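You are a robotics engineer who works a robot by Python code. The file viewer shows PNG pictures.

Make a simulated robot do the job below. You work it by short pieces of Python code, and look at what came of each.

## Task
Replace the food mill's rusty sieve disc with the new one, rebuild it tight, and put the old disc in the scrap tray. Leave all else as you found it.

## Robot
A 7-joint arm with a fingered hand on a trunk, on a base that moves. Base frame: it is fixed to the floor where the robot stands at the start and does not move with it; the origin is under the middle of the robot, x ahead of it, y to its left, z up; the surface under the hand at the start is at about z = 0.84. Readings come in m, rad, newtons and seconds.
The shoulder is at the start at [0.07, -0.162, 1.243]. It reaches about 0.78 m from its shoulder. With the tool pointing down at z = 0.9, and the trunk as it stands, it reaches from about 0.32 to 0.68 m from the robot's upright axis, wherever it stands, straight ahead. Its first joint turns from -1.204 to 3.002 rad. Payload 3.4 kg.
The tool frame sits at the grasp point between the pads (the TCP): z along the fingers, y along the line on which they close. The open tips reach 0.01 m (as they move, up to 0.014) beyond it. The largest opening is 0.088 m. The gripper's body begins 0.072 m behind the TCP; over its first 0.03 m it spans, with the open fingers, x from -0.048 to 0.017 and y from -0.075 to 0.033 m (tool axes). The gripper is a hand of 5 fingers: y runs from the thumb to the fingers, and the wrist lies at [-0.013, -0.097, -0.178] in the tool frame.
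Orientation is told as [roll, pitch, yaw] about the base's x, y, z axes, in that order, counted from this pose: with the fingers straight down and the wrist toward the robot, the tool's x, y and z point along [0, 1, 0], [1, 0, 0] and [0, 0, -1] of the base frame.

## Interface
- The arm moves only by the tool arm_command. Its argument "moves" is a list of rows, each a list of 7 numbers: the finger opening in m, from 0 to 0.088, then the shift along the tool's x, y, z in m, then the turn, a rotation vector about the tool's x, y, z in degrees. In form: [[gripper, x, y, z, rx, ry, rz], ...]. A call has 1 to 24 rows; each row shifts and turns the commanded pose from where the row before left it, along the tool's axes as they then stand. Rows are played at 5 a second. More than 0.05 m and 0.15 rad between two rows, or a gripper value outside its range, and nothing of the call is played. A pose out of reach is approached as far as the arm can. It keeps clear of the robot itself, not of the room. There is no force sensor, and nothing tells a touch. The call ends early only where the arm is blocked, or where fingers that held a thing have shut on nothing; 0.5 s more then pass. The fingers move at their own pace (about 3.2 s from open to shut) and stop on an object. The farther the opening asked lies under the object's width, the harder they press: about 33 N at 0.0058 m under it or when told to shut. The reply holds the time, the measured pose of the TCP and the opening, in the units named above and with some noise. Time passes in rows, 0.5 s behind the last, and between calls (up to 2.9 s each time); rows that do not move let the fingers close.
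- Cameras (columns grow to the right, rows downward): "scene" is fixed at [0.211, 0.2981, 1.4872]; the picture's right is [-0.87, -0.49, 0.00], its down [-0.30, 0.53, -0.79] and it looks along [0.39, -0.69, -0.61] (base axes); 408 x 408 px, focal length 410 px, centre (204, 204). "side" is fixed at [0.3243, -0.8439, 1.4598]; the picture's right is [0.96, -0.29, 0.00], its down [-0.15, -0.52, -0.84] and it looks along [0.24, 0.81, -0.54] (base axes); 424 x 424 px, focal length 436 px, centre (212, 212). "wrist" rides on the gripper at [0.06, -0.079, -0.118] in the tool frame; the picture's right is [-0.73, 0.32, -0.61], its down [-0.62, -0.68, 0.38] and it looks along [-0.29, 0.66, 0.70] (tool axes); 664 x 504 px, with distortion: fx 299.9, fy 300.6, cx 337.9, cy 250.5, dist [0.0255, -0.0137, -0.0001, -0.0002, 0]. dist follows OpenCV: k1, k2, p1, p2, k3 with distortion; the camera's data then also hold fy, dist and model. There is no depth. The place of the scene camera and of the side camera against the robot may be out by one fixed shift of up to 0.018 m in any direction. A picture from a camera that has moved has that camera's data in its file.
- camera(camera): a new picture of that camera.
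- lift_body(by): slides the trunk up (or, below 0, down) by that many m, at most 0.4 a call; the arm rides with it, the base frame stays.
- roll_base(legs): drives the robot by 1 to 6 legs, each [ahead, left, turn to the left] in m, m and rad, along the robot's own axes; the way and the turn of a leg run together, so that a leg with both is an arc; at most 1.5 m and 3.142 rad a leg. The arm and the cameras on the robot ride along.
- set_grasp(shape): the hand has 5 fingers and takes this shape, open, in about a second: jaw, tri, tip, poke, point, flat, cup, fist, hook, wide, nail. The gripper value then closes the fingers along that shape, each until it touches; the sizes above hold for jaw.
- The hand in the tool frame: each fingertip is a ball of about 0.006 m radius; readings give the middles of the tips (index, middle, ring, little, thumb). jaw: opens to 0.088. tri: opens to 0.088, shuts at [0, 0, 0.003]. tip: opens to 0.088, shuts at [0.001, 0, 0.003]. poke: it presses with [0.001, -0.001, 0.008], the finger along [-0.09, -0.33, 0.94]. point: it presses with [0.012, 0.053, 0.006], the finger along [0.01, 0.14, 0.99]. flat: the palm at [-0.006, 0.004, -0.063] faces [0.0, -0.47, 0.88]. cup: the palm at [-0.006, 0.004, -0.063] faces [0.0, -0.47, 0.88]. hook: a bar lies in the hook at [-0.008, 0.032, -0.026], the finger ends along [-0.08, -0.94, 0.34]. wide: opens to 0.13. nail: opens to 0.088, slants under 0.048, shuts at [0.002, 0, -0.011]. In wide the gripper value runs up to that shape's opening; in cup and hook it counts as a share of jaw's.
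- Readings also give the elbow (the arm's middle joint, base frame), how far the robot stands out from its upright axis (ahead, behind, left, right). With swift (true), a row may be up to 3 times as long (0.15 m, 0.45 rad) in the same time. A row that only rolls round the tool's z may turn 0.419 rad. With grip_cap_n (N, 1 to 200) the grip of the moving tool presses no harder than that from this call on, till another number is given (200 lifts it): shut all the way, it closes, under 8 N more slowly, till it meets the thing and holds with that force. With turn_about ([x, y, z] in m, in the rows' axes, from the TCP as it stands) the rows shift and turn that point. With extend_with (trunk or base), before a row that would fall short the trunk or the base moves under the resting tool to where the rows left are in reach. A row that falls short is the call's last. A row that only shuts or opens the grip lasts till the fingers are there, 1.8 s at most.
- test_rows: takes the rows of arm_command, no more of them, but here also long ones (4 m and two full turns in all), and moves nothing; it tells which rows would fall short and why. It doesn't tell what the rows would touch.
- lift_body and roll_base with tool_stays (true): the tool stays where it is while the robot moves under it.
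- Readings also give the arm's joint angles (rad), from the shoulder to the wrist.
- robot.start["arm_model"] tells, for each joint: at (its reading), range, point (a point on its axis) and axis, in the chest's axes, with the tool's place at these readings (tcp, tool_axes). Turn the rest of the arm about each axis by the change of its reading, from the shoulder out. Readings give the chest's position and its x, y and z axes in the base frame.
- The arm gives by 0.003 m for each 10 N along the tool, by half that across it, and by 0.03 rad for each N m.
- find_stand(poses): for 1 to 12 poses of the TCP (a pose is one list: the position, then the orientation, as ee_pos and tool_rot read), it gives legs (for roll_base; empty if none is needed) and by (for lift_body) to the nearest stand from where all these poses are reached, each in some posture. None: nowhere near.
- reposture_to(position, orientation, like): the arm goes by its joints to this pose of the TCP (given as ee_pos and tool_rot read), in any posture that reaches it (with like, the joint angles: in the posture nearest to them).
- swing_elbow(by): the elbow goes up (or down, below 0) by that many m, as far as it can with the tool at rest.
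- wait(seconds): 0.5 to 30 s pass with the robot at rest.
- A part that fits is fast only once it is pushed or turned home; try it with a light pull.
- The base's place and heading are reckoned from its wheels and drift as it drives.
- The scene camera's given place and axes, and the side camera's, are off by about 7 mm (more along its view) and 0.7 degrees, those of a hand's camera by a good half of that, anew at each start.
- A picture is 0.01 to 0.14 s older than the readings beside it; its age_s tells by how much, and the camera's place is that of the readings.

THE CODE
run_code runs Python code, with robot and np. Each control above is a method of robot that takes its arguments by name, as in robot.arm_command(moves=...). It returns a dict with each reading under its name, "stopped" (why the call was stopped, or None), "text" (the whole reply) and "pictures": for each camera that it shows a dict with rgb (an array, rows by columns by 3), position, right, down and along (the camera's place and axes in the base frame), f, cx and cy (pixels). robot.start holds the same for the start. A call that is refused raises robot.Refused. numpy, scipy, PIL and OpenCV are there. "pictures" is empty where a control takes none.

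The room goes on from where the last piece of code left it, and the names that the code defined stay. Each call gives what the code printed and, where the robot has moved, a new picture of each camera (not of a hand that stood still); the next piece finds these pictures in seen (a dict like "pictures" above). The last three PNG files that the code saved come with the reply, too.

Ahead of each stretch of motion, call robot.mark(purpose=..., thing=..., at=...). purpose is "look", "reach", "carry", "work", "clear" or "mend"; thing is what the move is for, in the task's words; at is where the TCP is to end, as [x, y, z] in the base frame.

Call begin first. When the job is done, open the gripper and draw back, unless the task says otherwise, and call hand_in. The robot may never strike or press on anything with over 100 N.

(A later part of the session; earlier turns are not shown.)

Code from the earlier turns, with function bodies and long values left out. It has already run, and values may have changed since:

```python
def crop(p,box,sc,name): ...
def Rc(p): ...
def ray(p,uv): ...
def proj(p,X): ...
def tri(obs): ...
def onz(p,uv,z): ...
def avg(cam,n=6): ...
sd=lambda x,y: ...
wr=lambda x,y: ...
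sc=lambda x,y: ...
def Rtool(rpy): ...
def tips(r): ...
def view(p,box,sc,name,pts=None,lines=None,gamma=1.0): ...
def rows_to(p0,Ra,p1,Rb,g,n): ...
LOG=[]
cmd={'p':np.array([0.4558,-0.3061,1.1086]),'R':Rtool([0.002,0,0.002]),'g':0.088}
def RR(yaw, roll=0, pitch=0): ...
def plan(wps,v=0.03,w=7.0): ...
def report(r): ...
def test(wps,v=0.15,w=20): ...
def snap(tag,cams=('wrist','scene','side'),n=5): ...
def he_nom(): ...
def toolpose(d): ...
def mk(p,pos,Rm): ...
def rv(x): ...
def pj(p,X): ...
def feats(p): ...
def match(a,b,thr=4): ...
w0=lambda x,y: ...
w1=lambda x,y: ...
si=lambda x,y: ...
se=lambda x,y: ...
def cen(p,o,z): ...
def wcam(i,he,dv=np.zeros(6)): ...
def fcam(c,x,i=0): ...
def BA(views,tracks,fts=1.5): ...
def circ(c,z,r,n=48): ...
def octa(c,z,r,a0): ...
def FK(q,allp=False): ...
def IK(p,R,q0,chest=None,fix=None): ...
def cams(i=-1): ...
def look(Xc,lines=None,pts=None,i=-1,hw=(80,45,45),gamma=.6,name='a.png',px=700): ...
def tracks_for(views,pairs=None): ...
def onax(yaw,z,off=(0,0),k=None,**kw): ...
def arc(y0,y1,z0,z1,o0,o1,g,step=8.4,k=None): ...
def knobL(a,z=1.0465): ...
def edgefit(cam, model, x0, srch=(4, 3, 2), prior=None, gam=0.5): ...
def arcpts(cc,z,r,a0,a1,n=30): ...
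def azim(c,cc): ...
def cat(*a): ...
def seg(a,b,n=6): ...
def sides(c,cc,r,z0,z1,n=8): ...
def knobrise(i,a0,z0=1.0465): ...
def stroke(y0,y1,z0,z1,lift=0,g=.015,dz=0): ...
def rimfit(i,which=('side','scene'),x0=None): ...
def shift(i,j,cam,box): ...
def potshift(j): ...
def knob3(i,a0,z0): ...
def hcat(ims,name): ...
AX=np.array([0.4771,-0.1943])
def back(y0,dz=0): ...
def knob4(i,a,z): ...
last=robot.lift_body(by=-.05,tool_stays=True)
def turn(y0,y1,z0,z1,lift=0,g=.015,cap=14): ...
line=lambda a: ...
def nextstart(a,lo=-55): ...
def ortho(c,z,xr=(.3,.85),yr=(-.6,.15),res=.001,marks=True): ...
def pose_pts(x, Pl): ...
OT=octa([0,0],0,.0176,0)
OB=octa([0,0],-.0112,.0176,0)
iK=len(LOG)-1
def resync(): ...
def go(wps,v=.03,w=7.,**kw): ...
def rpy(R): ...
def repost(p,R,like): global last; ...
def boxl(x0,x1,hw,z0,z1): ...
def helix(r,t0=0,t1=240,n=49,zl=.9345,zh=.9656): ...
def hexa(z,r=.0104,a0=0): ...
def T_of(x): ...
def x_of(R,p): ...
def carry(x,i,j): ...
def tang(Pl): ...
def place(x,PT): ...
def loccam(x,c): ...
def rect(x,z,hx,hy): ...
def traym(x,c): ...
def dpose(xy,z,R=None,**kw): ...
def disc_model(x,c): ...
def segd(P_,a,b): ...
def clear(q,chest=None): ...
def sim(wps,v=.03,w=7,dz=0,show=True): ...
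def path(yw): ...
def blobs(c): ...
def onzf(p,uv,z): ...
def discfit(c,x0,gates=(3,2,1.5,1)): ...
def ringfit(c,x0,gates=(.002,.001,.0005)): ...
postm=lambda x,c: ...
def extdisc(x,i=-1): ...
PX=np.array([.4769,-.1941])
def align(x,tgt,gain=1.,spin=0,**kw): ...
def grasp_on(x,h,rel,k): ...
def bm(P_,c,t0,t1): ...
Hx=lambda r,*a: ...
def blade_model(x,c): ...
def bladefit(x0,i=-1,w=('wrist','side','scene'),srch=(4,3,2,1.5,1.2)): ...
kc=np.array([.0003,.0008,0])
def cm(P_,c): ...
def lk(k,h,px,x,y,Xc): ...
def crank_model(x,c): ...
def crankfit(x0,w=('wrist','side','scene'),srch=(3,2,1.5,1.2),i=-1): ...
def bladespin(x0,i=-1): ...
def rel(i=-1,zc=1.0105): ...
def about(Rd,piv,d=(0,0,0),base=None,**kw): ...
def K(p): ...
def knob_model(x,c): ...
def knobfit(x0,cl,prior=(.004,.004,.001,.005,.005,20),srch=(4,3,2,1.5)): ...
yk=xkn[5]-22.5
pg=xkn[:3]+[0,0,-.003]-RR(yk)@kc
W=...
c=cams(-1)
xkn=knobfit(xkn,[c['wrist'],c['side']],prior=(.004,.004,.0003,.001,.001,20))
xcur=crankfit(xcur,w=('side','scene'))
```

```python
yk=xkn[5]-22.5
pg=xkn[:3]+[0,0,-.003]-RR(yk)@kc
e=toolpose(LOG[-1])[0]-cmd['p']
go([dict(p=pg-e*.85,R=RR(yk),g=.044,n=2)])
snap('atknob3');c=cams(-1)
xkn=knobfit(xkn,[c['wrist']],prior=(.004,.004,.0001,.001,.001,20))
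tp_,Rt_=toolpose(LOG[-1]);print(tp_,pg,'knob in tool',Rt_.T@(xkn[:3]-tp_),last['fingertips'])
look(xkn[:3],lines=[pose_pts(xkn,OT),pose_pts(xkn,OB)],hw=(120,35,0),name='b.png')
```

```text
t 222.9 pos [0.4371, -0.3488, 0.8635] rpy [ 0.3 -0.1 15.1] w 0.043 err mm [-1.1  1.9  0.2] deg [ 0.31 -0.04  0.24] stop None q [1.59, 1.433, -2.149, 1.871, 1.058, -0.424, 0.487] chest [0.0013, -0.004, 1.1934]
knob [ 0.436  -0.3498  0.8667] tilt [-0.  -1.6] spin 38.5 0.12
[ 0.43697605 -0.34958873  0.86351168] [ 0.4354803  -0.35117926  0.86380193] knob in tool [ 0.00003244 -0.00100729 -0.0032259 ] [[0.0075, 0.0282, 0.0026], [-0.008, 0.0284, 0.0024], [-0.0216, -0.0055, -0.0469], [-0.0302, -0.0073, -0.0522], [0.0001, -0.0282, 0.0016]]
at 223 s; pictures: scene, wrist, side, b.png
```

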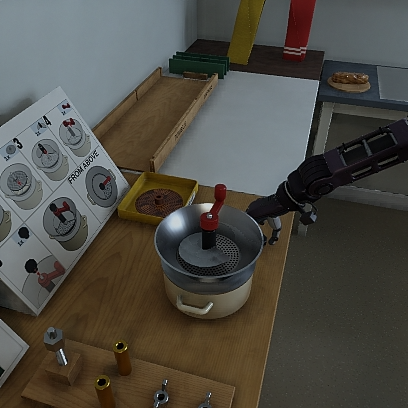

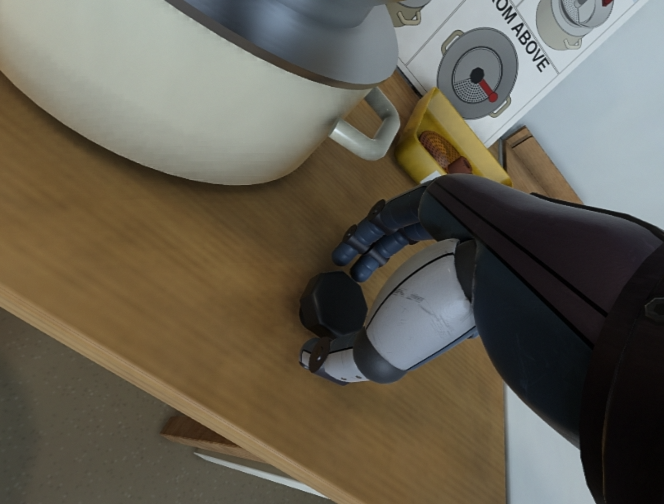

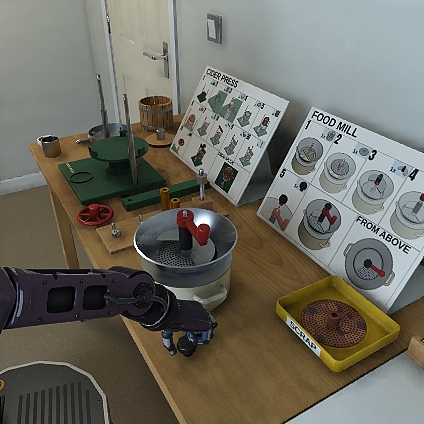

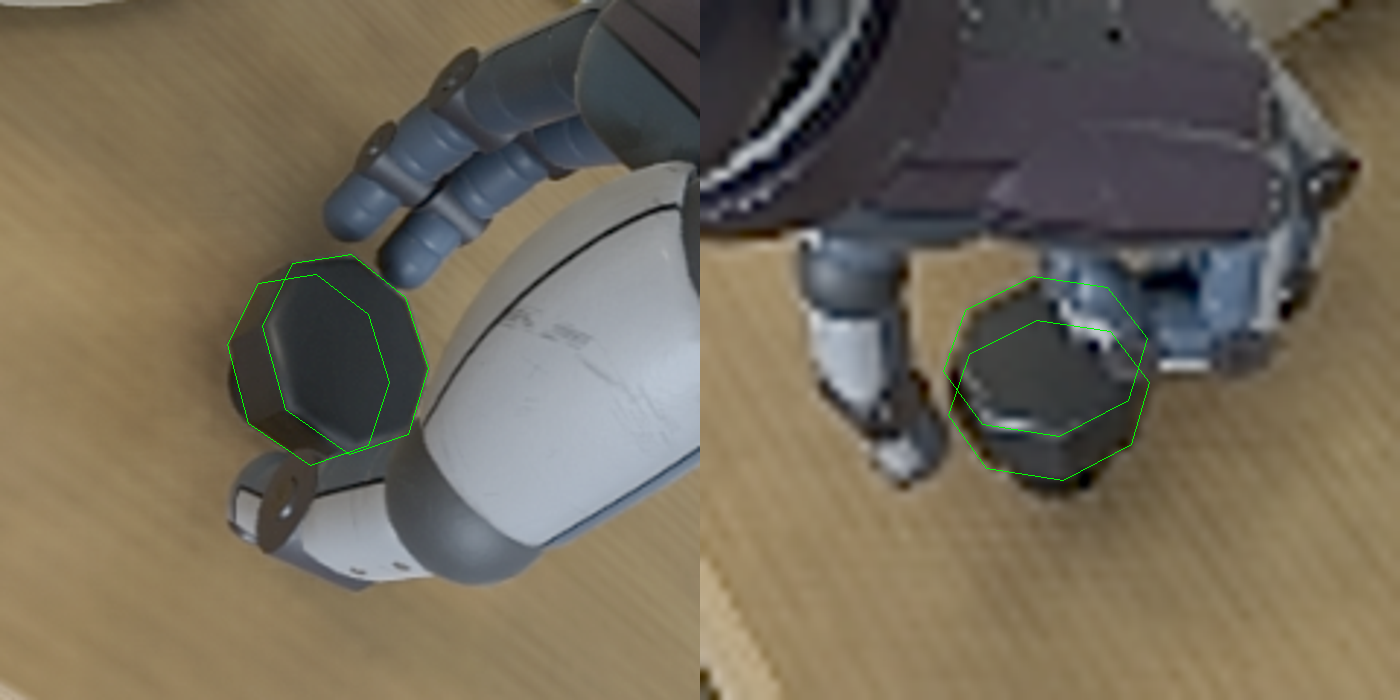

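```python
go([dict(d=[-.0014,-.0004,0],g=.038,n=1),dict(g=.015,n=1)],grip_cap_n=14)
snap('gripknob2');iKG=len(LOG)-1;c=cams(-1)
xkg=knobfit(xkn,[c['wrist'],c['side']],prior=(.004,.004,.0005,.05,.05,20))
tp_,Rt_=toolpose(LOG[-1]);print(tp_,'knob in tool',Rt_.T@(xkg[:3]-tp_),last['fingertips'])
look(xkg[:3],lines=[pose_pts(xkg,OT),pose_pts(xkg,OB)],hw=(70,25,0),name='b.png')
look(xkg[:3],hw=(70,25,0),name='c.png')
```

```text
t 224.2 pos [0.4358, -0.3512, 0.8645] rpy [ 0.3 -0.1 15.1] w 0.0297 err mm [-1.  -0.1  1.2] deg [ 0.31 -0.04  0.24] stop None q [1.592, 1.436, -2.149, 1.873, 1.063, -0.424, 0.478] chest [0.0013, -0.0039, 1.1934]
knob [ 0.4382 -0.3508  0.8676] tilt [ 0.7 -1.8] spin 40.7 0.17
[ 0.43600376 -0.35180755  0.86490897] knob in tool [ 0.00042583  0.00241225 -0.00270314] [[0.0084, 0.0211, 0.003], [-0.0078, 0.0201, 0.0026], [-0.0207, -0.006, -0.0501], [-0.0295, -0.0068, -0.0553], [0.0004, -0.0194, 0.0013]]
at 224 s; pictures: scene, wrist, side, b.png, c.png
```

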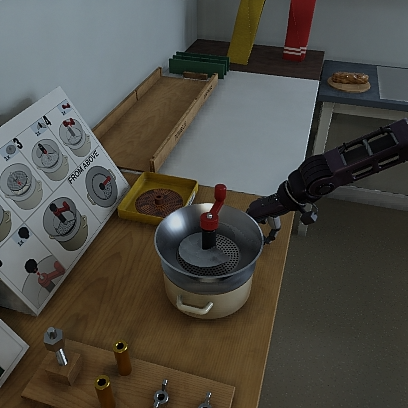

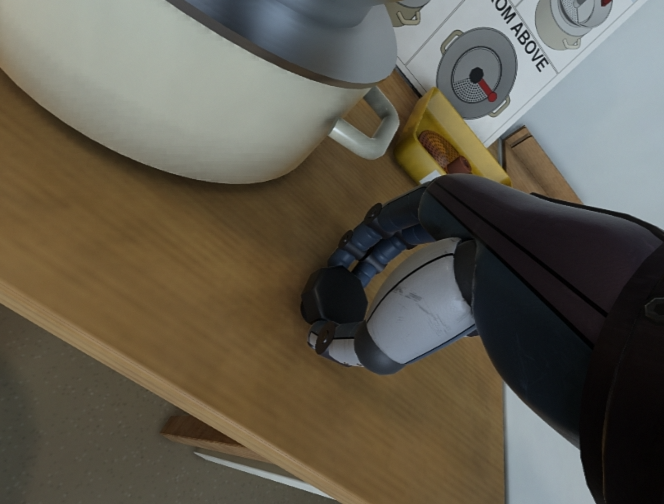

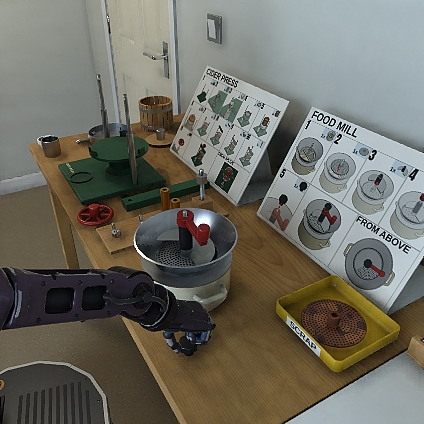

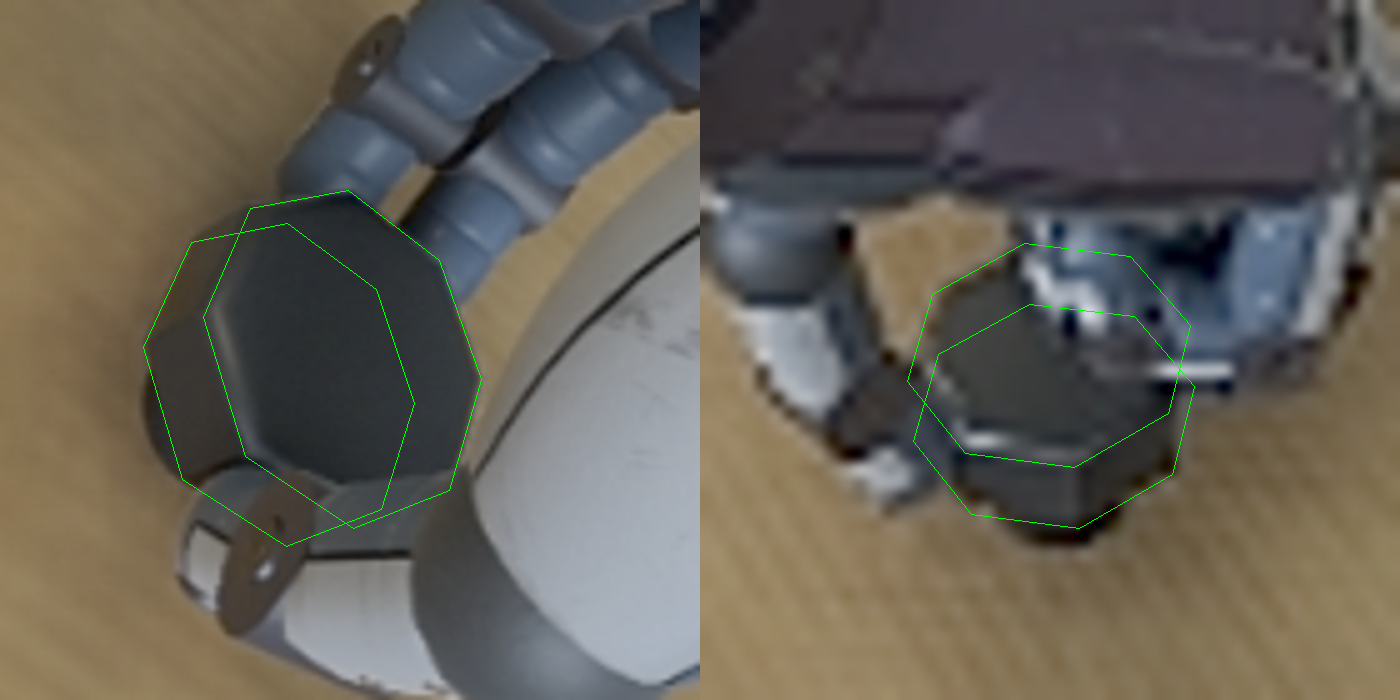

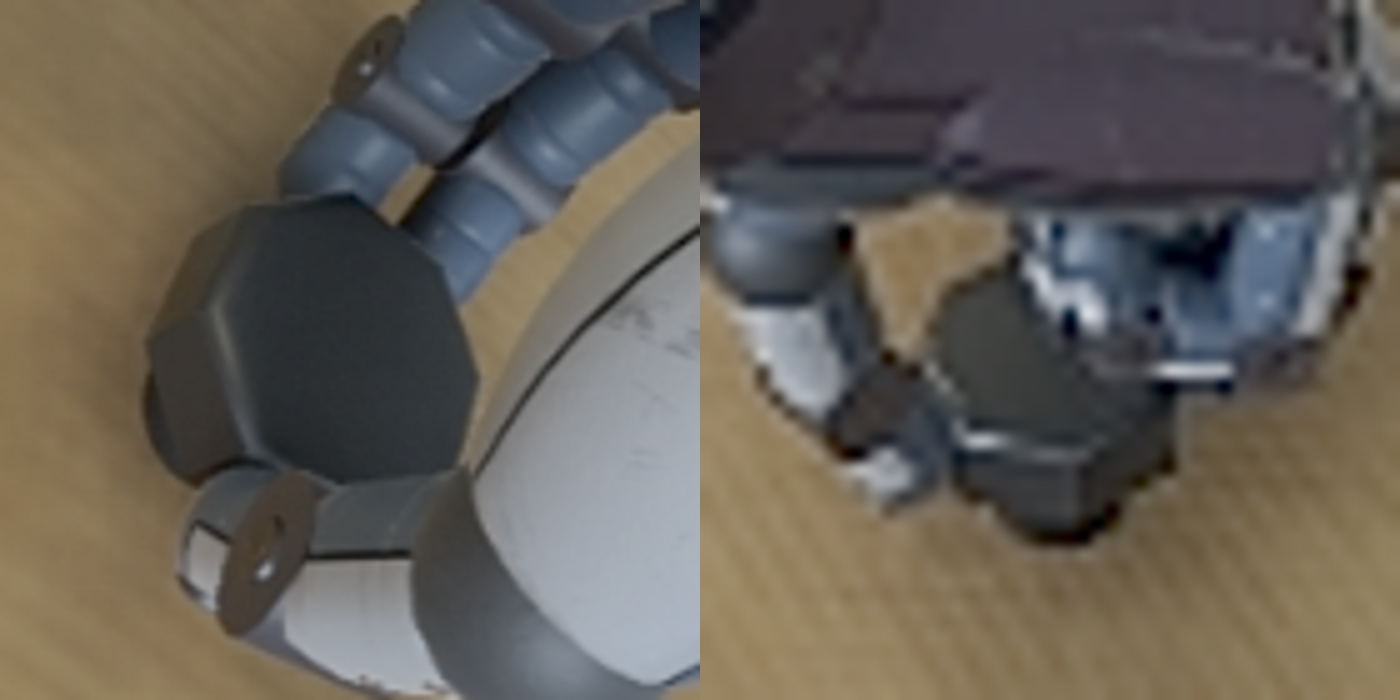

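```python
kh=np.array([.0004,.0022,0])
od=.0175*np.array([np.cos(np.radians(105)),np.sin(np.radians(105))])
tgt=onax(112,1.060,od,k=kh)
W=[dict(d=[0,0,.02],n=1),dict(p=[.431,-.355,.96],R=RR(28),n=2),dict(p=[.425,-.335,1.025],R=RR(44),n=2),dict(p=[.43,-.28,1.06],R=RR(68),n=3),dict(p=[.448,-.21,1.066],R=RR(92),n=3),dict(tgt,n=3)]
test(W);_=sim(W)
test(W+[onax(112,1.049,k=kh,n=1),onax(20,1.049,k=kh,n=1),onax(-85,1.049,k=kh,n=1)])
robot.mark(purpose='carry',thing='knob',at=[float(a) for a in tgt['p']])
go(W)
snap('knob at mill');c=cams(-1)
xk=knobfit(carry(xkg,iKG,len(LOG)-1),[c['wrist']],prior=(.002,.002,.0005,.02,.02,20))
tp_,Rt_=toolpose(LOG[-1]);print(tp_,'knob in tool',Rt_.T@(xk[:3]-tp_),last['fingertips'])
look([*AX,1.035],lines=[pose_pts(xk,OT),pose_pts(xk,OB)],hw=(110,35,35),name='b.png')
```

```text
every row is in reach
[ 0.437 -0.351  0.883] [ 1.64  1.47 -2.12  1.91  1.11 -0.49  0.44] 0.0 {'rim': np.float64(0.069), 'post': np.float64(0.165), 'bolt': np.float64(0.454), 'blade': np.float64(0.137)} [ 0.128 -0.471  1.182]
[ 0.434 -0.353  0.922] [ 1.72  1.53 -2.06  1.93  1.41 -0.6   0.07] 0.0 {'rim': np.float64(0.088), 'post': np.float64(0.171), 'bolt': np.float64(0.464), 'blade': np.float64(0.157)} [ 0.111 -0.474  1.186]
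[ 0.431 -0.355  0.96 ] [ 1.79  1.56 -1.98  1.92  1.62 -0.75 -0.19] 0.0 {'rim': np.float64(0.114), 'post': np.float64(0.181), 'bolt': np.float64(0.477), 'blade': np.float64(0.182)} [ 0.101 -0.475  1.189]
[ 0.428 -0.345  0.992] [ 1.85  1.56 -1.93  1.91  1.76 -0.88 -0.36] 0.0 {'rim': np.float64(0.133), 'post': np.float64(0.185), 'bolt': np.float64(0.48), 'blade': np.float64(0.206)} [ 0.103 -0.475  1.192]
[ 0.425 -0.335  1.025] [ 1.9   1.54 -1.87  1.89  1.88 -1.01 -0.5 ] 0.0 {'rim': np.float64(0.155), 'post': np.float64(0.192), 'bolt': np.float64(0.484), 'blade': np.float64(0.231)} [ 0.109 -0.474  1.198]
[ 0.427 -0.317  1.037] [ 1.91  1.48 -1.86  1.87  1.97 -1.06 -0.61] 0.0 {'rim': np.float64(0.157), 'post': np.float64(0.183), 'bolt': np.float64(0.472), 'blade': np.float64(0.239)} [ 0.124 -0.472  1.204]
[ 0.428 -0.298  1.048] [ 1.92  1.43 -1.84  1.85  2.04 -1.11 -0.71] 0.0 {'rim': np.float64(0.16), 'post': np.float64(0.175), 'bolt': np.float64(0.461), 'blade': np.float64(0.248)} [ 0.141 -0.468  1.211]
[ 0.43 -0.28  1.06] [ 1.92  1.36 -1.82  1.82  2.12 -1.17 -0.81] 0.0 {'rim': np.float64(0.166), 'post': np.float64(0.169), 'bolt': np.float64(0.448), 'blade': np.float64(0.259)} [ 0.159 -0.463  1.218]
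[ 0.436 -0.257  1.062] [ 1.9   1.28 -1.81  1.79  2.17 -1.2  -0.91] 0.0 {'rim': np.float64(0.163), 'post': np.float64(0.153), 'bolt': np.float64(0.426), 'blade': np.float64(0.262)} [ 0.183 -0.454  1.224]
[ 0.442 -0.233  1.064] [ 1.87  1.19 -1.79  1.75  2.22 -1.23 -1.  ] 0.0 {'rim': np.float64(0.164), 'post': np.float64(0.138), 'bolt': np.float64(0.403), 'blade': np.float64(0.268)} [ 0.207 -0.443  1.229]
[ 0.448 -0.21   1.066] [ 1.85  1.1  -1.78  1.7   2.27 -1.27 -1.09] 0.0 {'rim': np.float64(0.168), 'post': np.float64(0.127), 'bolt': np.float64(0.38), 'blade': np.float64(0.278)} [ 0.232 -0.428  1.234]
[ 0.457 -0.2    1.064] [ 1.82  1.02 -1.76  1.62  2.3  -1.33 -1.2 ] 0.0 {'rim': np.float64(0.169), 'post': np.float64(0.12), 'bolt': np.float64(0.365), 'blade': np.float64(0.279)} [ 0.251 -0.415  1.234]
[ 0.465 -0.19   1.062] [ 1.8   0.95 -1.75  1.55  2.32 -1.39 -1.31] 0.0 {'rim': np.float64(0.169), 'post': np.float64(0.115), 'bolt': np.float64(0.35), 'blade': np.float64(0.281)} [ 0.27  -0.4    1.234]
[ 0.474 -0.179  1.06 ] [ 1.87  0.85 -1.89  1.46  2.42 -1.4  -1.46] 0.0 {'rim': np.float64(0.169), 'post': np.float64(0.112), 'bolt': np.float64(0.334), 'blade': np.float64(0.286)} [ 0.287 -0.381  1.251]
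every row is in reach
t 228.2 pos [0.4728, -0.1774, 1.0595] rpy [ -0.2  -0.2 111.9] w 0.0281 err mm [-1.   1.9 -0.5] deg [ 0.3  -0.13 -0.1 ] stop None q [1.871, 0.859, -1.89, 1.464, 2.417, -1.401, -1.464] chest [0.0014, -0.0024, 1.1907]
knob [ 0.472  -0.1758  1.0615] tilt [0.6 0.1] spin 135.3 0.1
[ 0.47346602 -0.17777879  1.0591566 ] knob in tool [ 0.00062098  0.00235523 -0.00228932] [[0.0074, 0.021, 0.0028], [-0.0078, 0.0201, 0.0026], [-0.0216, -0.0043, -0.0549], [-0.0318, -0.0046, -0.0583], [0.0005, -0.0189, 0.0017]]
at 228 s; pictures: scene, wrist, side
```

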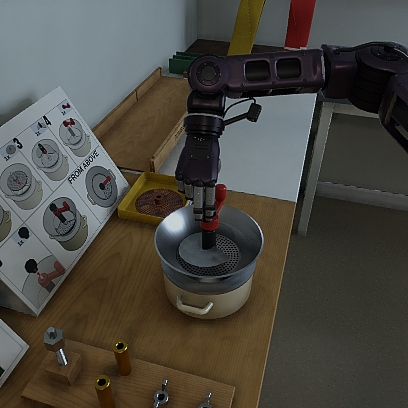

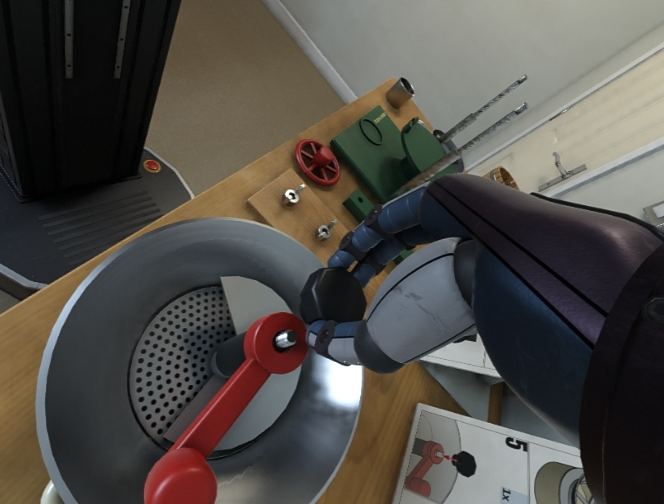

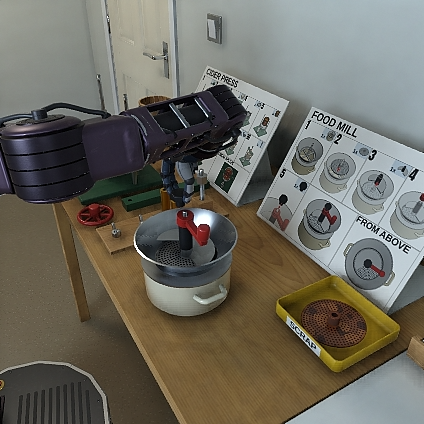

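View /workdir/runs/start0/b.png

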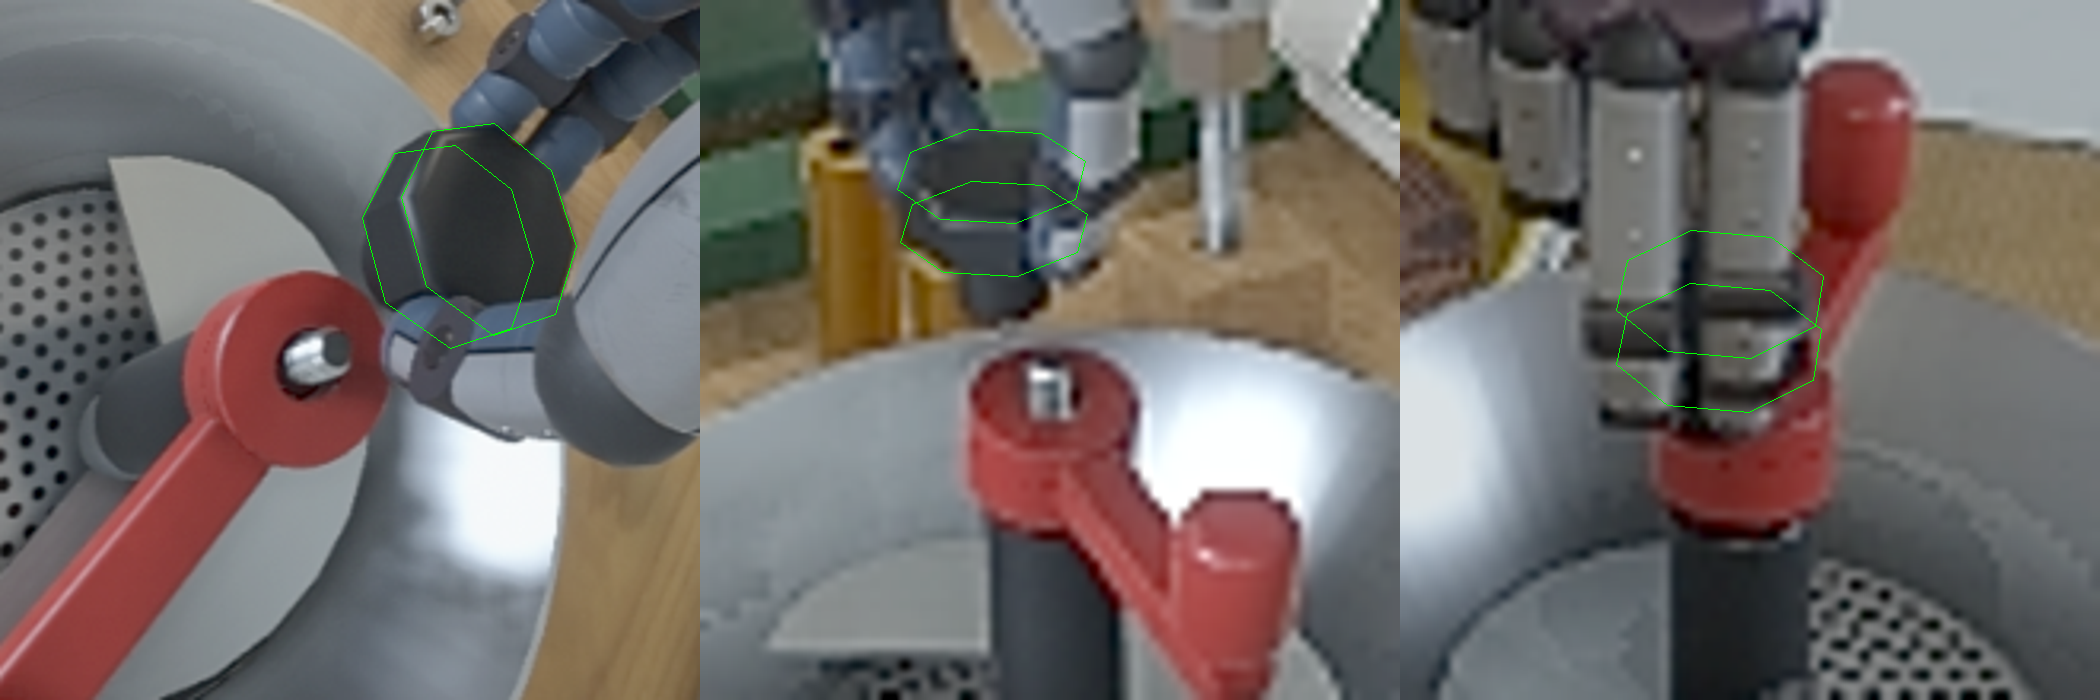

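```python
c=cams(-1)['wrist']
st,e=edgefit(c,lambda x,c:arcpts(x[:2],1.0305,x[2],0,350,24),[*PX,.0033],srch=(2,1.5,1));print('stud tip',st,e)
look([*AX,1.03],lines=[circ(st[:2],1.0305,st[2])],hw=(25,0,0),name='c.png')
i0=len(LOG)-1
robot.mark(purpose='mend',thing='crank',at=[0.474,-0.181,1.044])
go([dict(d=[.0008,-.003,-.006],n=1),dict(d=[0,0,-.009],n=4)])
snap('crank pushed');c=cams(-1)
xk=knobfit(carry(xk,i0,len(LOG)-1),[c['wrist']],prior=(.002,.002,.0005,.02,.02,20))
tp_,Rt_=toolpose(LOG[-1]);print(tp_,'knob in tool',Rt_.T@(xk[:3]-tp_),last['fingertips'])
x_=crankfit(np.array([.4771,-.1948,1.003,.05,.017,-78]))
look([*AX,1.025],hw=(110,35,35),name='b.png')
```

```text
stud tip [ 0.47655433 -0.19441256  0.00370325] 0.12
t 229.6 pos [0.4735, -0.1819, 1.0453] rpy [ -0.2  -0.2 111.9] w 0.0281 err mm [-1.1  0.4  0.3] deg [ 0.3  -0.13 -0.1 ] stop None q [1.84, 0.867, -1.89, 1.463, 2.403, -1.388, -1.485] chest [0.0014, -0.0024, 1.1907]
knob [ 0.4734 -0.1801  1.0477] tilt [ 0.5 -0.2] spin 135.3 0.1
[ 0.47488057 -0.18193797  1.04531474] knob in tool [ 0.00070237  0.00222025 -0.00241414] [[0.0074, 0.021, 0.0028], [-0.0078, 0.0201, 0.0026], [-0.0216, -0.0043, -0.0549], [-0.0318, -0.0046, -0.0583], [0.001, -0.0191, 0.002]]
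('wrist', 'side', 'scene') [ 0.4767 -0.1943  1.0021] tilt [2.25 1.43] spin -78.1 0.1
at 230 s; pictures: scene, wrist, side, c.png
```

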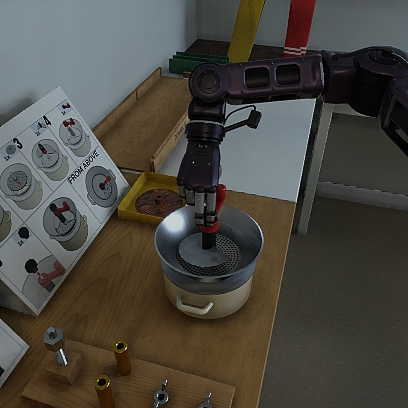

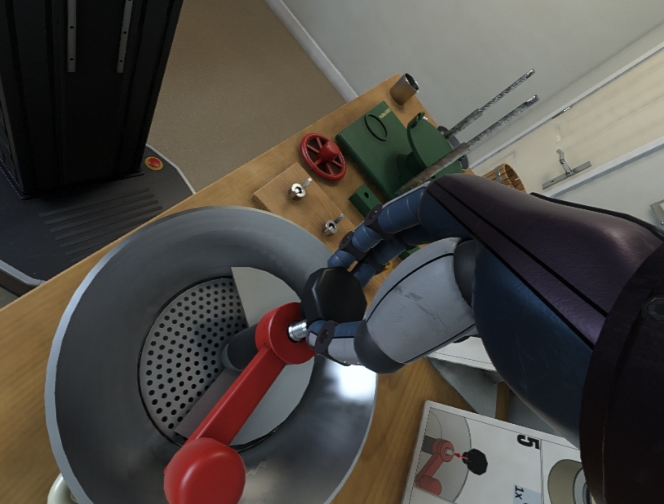

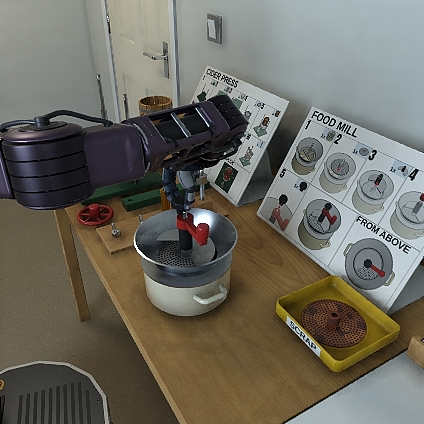

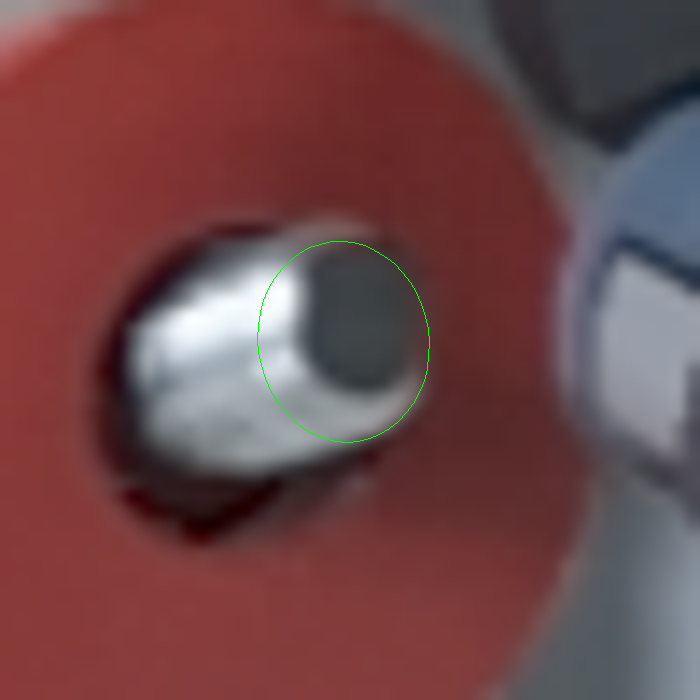

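View /workdir/runs/start0/b.png

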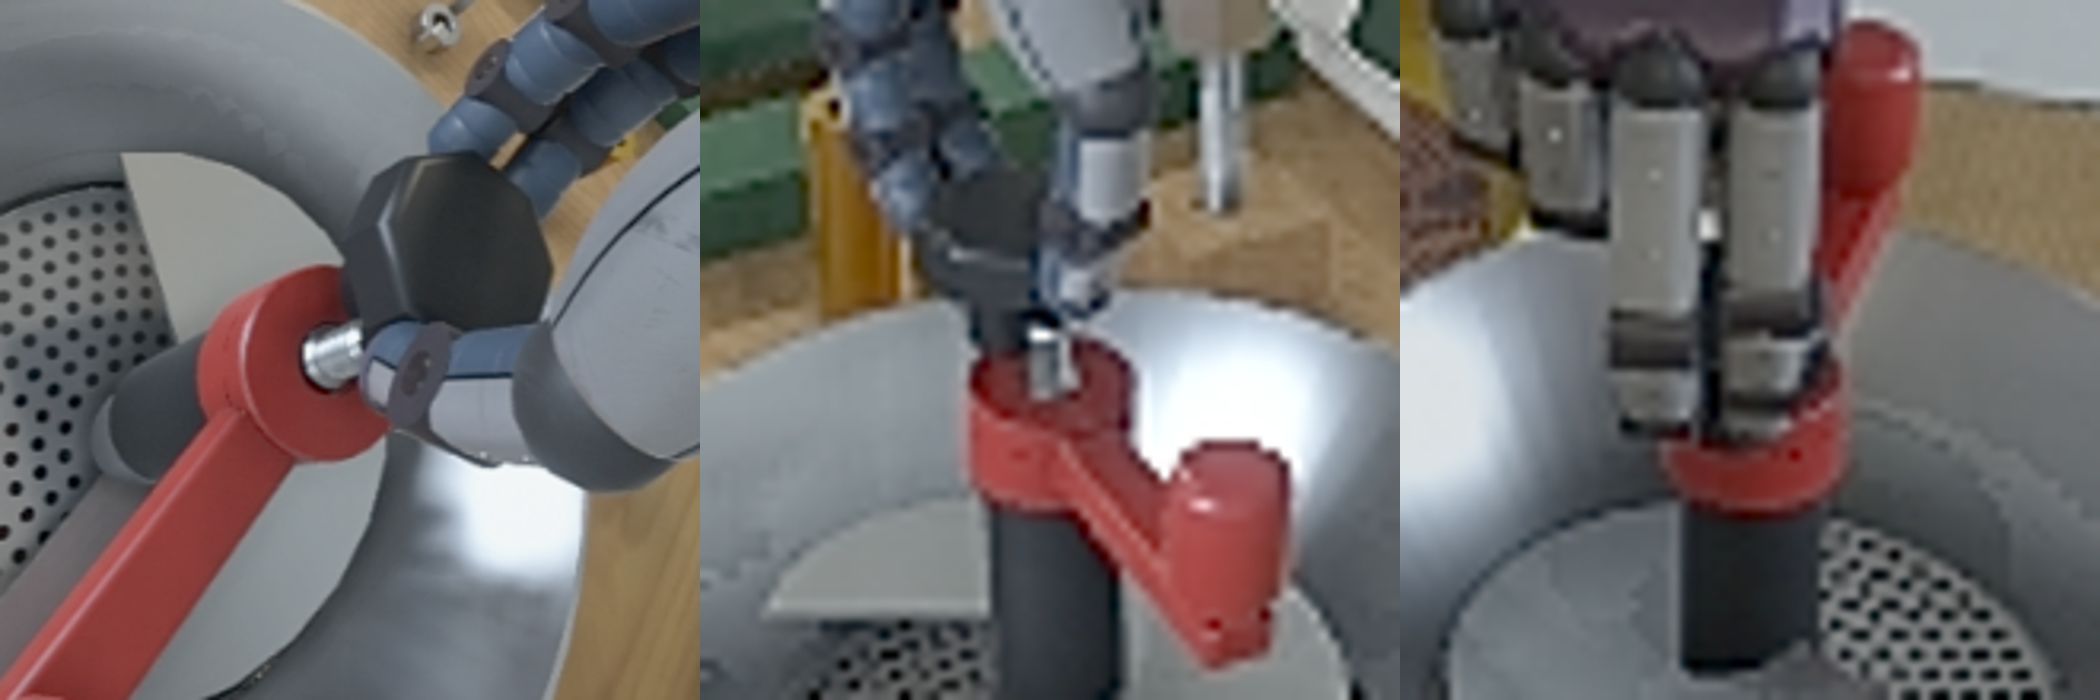

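```python
i0=len(LOG)-1
robot.mark(purpose='carry',thing='knob',at=[0.478,-0.196,1.049])
dxy=np.array(PX)-xk[:2]
go([dict(d=[0,.0005,.011],n=1),dict(d=[dxy[0]*.4,dxy[1]*.4,.003],n=1),dict(d=[dxy[0]*.6,dxy[1]*.6-.0005,-.002],n=2)])
snap('knob over stud');c=cams(-1)
xk=knobfit(carry(xk,i0,len(LOG)-1),[c['wrist']],prior=(.002,.002,.0003,.02,.02,20))
tp_,Rt_=toolpose(LOG[-1]);print(tp_,'knob in tool',Rt_.T@(xk[:3]-tp_),last['fingertips'])
x_=crankfit(np.array([.4771,-.1948,1.003,.05,.017,-78]))
def neck(x,r=.008): return [pose_pts(x,circ([0,0],-.0253,r)),pose_pts(x,circ([0,0],-.0253,.004))]
look([*AX,1.033],lines=neck(xk)+[circ(PX,1.0305,.004),circ(PX,1.0215,.004)],hw=(50,18,18),name='b.png')
look([*AX,1.033],hw=(50,18,18),name='c.png')
```

```text
t 230.9 pos [0.4778, -0.1941, 1.058] rpy [ -0.3  -0.2 111.8] w 0.0269 err mm [-0.3  2.1  1. ] deg [ 0.32 -0.18 -0.22] stop None q [1.932, 0.855, -2.012, 1.419, 2.482, -1.4, -1.555] chest [0.001, -0.0029, 1.1929]
knob [ 0.4775 -0.193   1.06  ] tilt [ 0.8 -0.3] spin 137.0 0.12
[ 0.47822001 -0.19459769  1.05754916] knob in tool [ 0.0000537   0.0017912  -0.00241595] [[0.0074, 0.021, 0.0028], [-0.0078, 0.0201, 0.0026], [-0.0216, -0.0043, -0.0549], [-0.0318, -0.0046, -0.0583], [-0.0015, -0.0199, 0.0024]]
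('wrist', 'side', 'scene') [ 0.4766 -0.1937  1.0027] tilt [3.22 2.87] spin -78.0 0.21
at 231 s; pictures: scene, wrist, side
```

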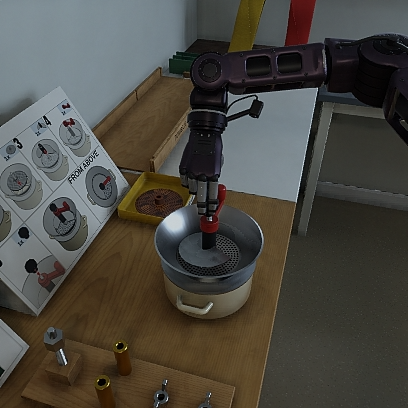

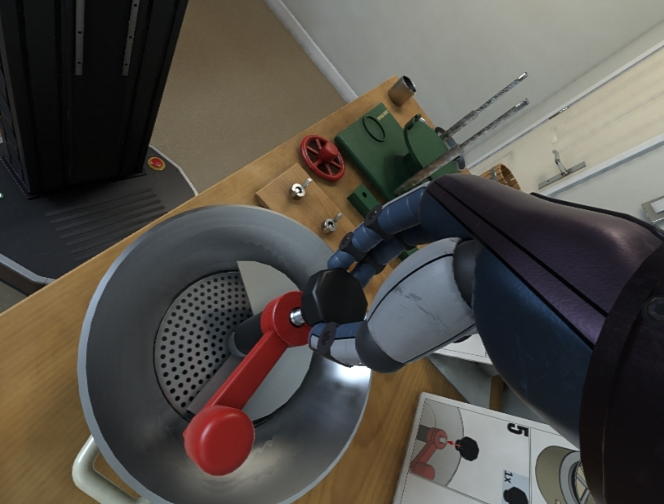

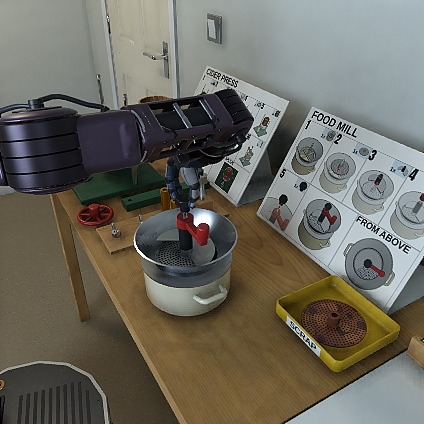

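View /workdir/runs/start0/b.png

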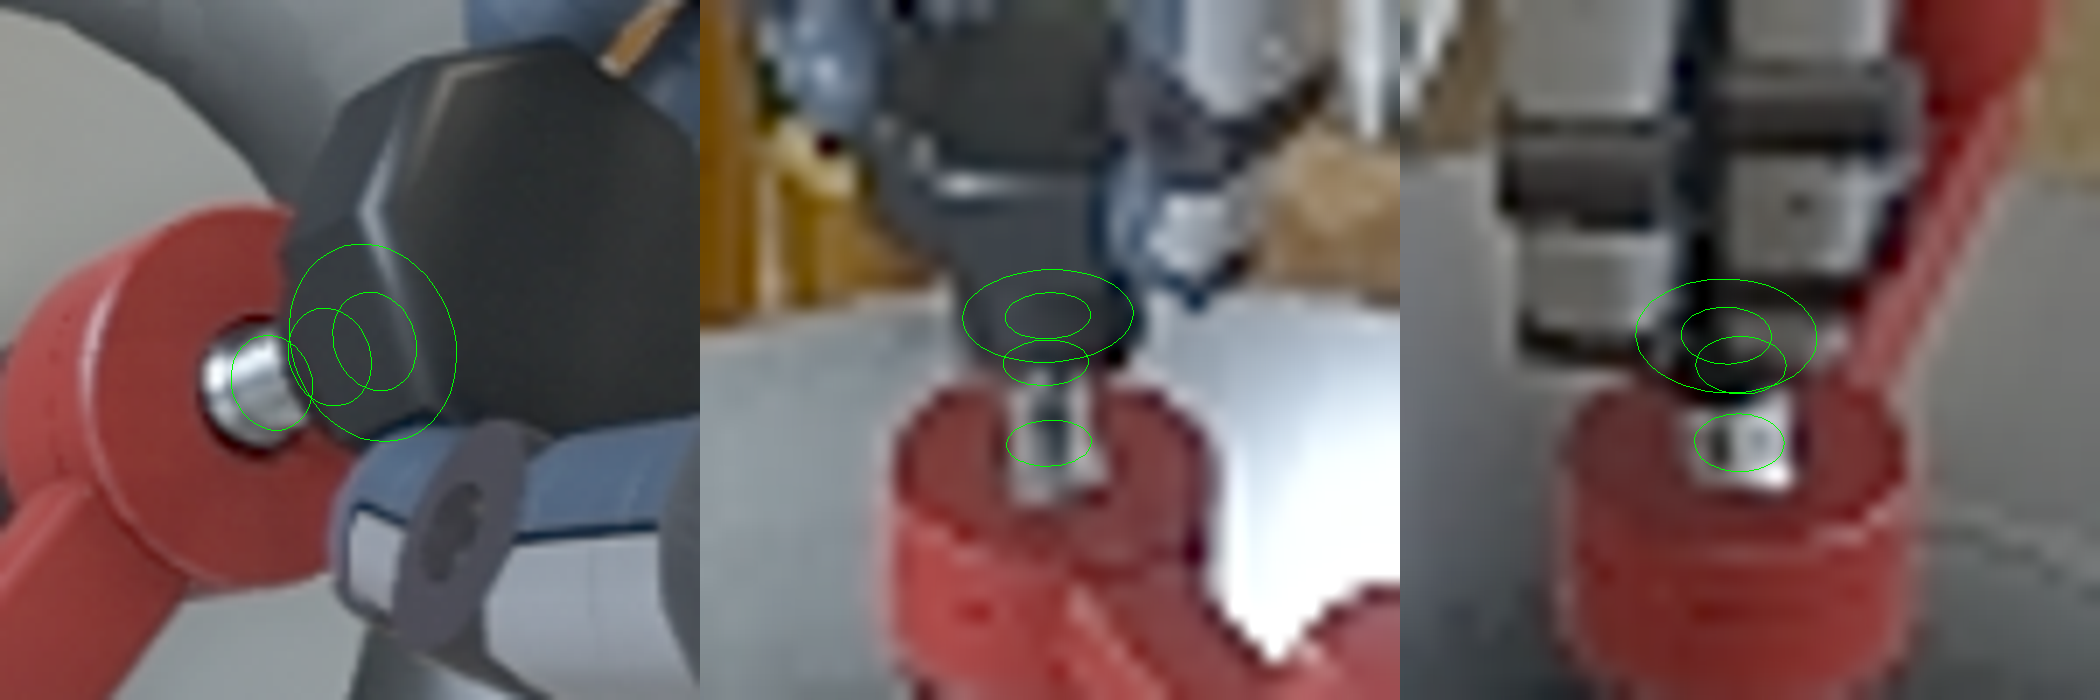

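View /workdir/runs/start0/c.png

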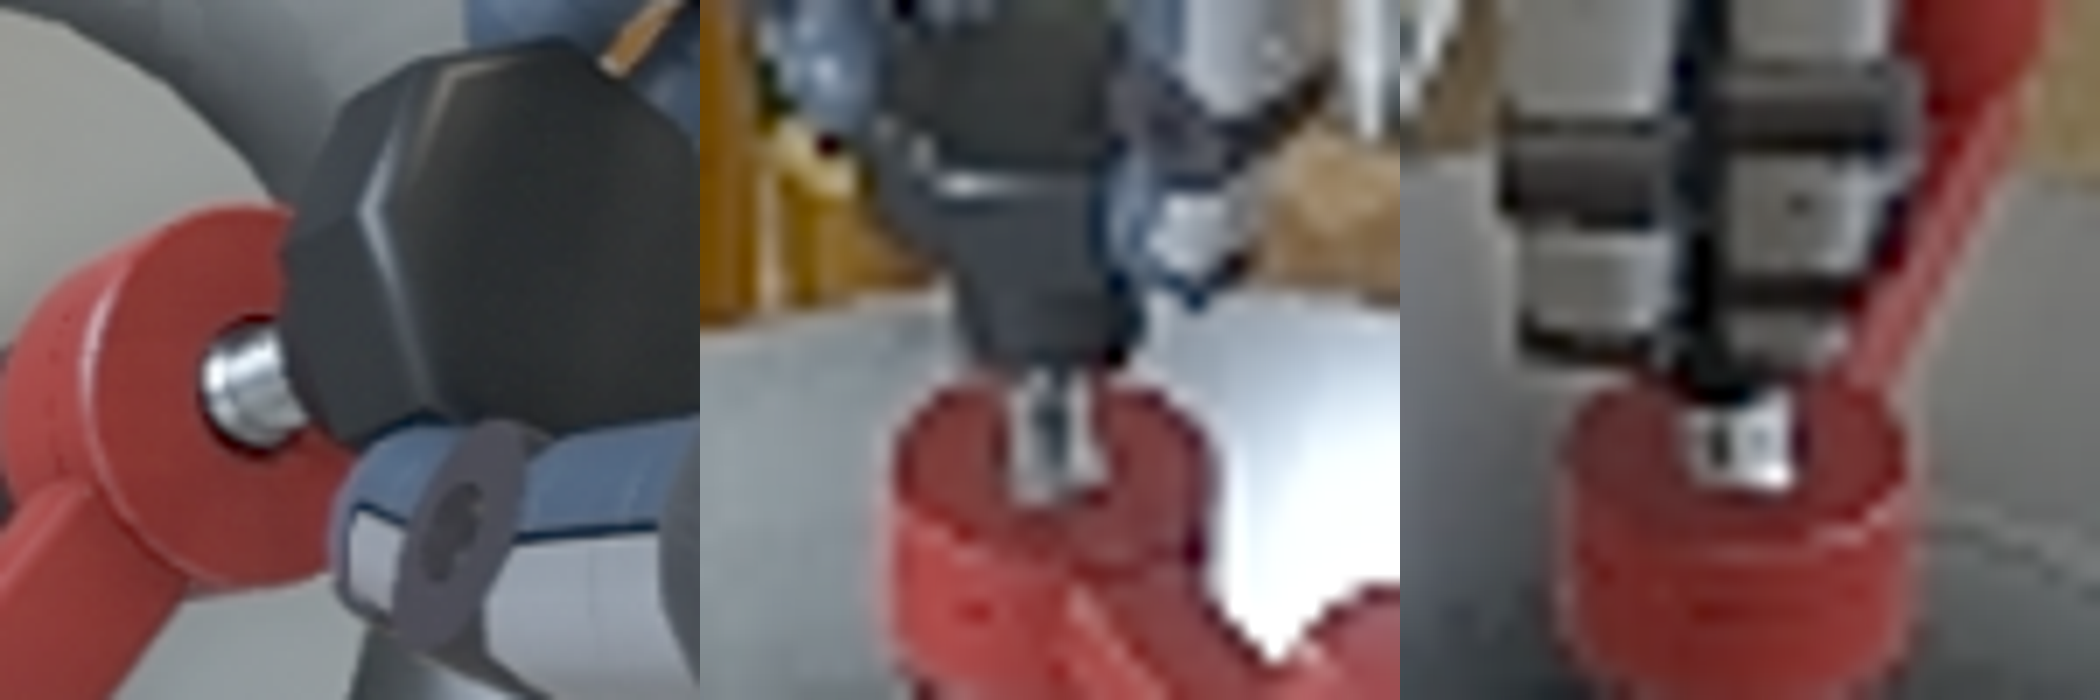

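```python
i0=len(LOG)-1
go([dict(d=[-.0006,-.0012,-.002],n=1),dict(d=[0,0,-.007],n=4)])
snap('knob on stud');c=cams(-1)
xk=knobfit(carry(xk,i0,len(LOG)-1),[c['wrist']],prior=(.002,.002,.0003,.02,.02,20))
tp_,Rt_=toolpose(LOG[-1]);print(tp_,'knob in tool',Rt_.T@(xk[:3]-tp_),last['fingertips'])
k_=knob4(-1,xk[5],xk[2])
look([*AX,1.033],lines=neck(xk)+[circ(PX,1.0305,.004),circ(PX,1.0215,.004)],hw=(50,18,18),name='b.png')
print(potshift(len(LOG)-1))
```

```text
t 232.1 pos [0.4772, -0.1962, 1.0481] rpy [ -0.2  -0.2 111.8] w 0.0276 err mm [-0.3  1.2  0.1] deg [ 0.3  -0.13 -0.16] stop None q [1.916, 0.86, -2.011, 1.426, 2.473, -1.388, -1.562] chest [0.0012, -0.0031, 1.193]
knob [ 0.4759 -0.1946  1.0508] tilt [ 0.5 -0.2] spin 136.5 0.08
[ 0.47689405 -0.19645443  1.04844016] knob in tool [ 0.00021799  0.00205618 -0.00236892] [[0.0074, 0.021, 0.0028], [-0.0078, 0.0201, 0.0026], [-0.0216, -0.0043, -0.0549], [-0.0318, -0.0046, -0.0583], [0.0, -0.0192, 0.0023]]
axis [ 0.4762 -0.1954] knob [  1.0516 136.9736  -0.0005] 0.1
(array([ 0.01, -0.21]), [[0.05, 0.05], [0.07, -0.07]])
at 232 s; pictures: scene, wrist, side
```

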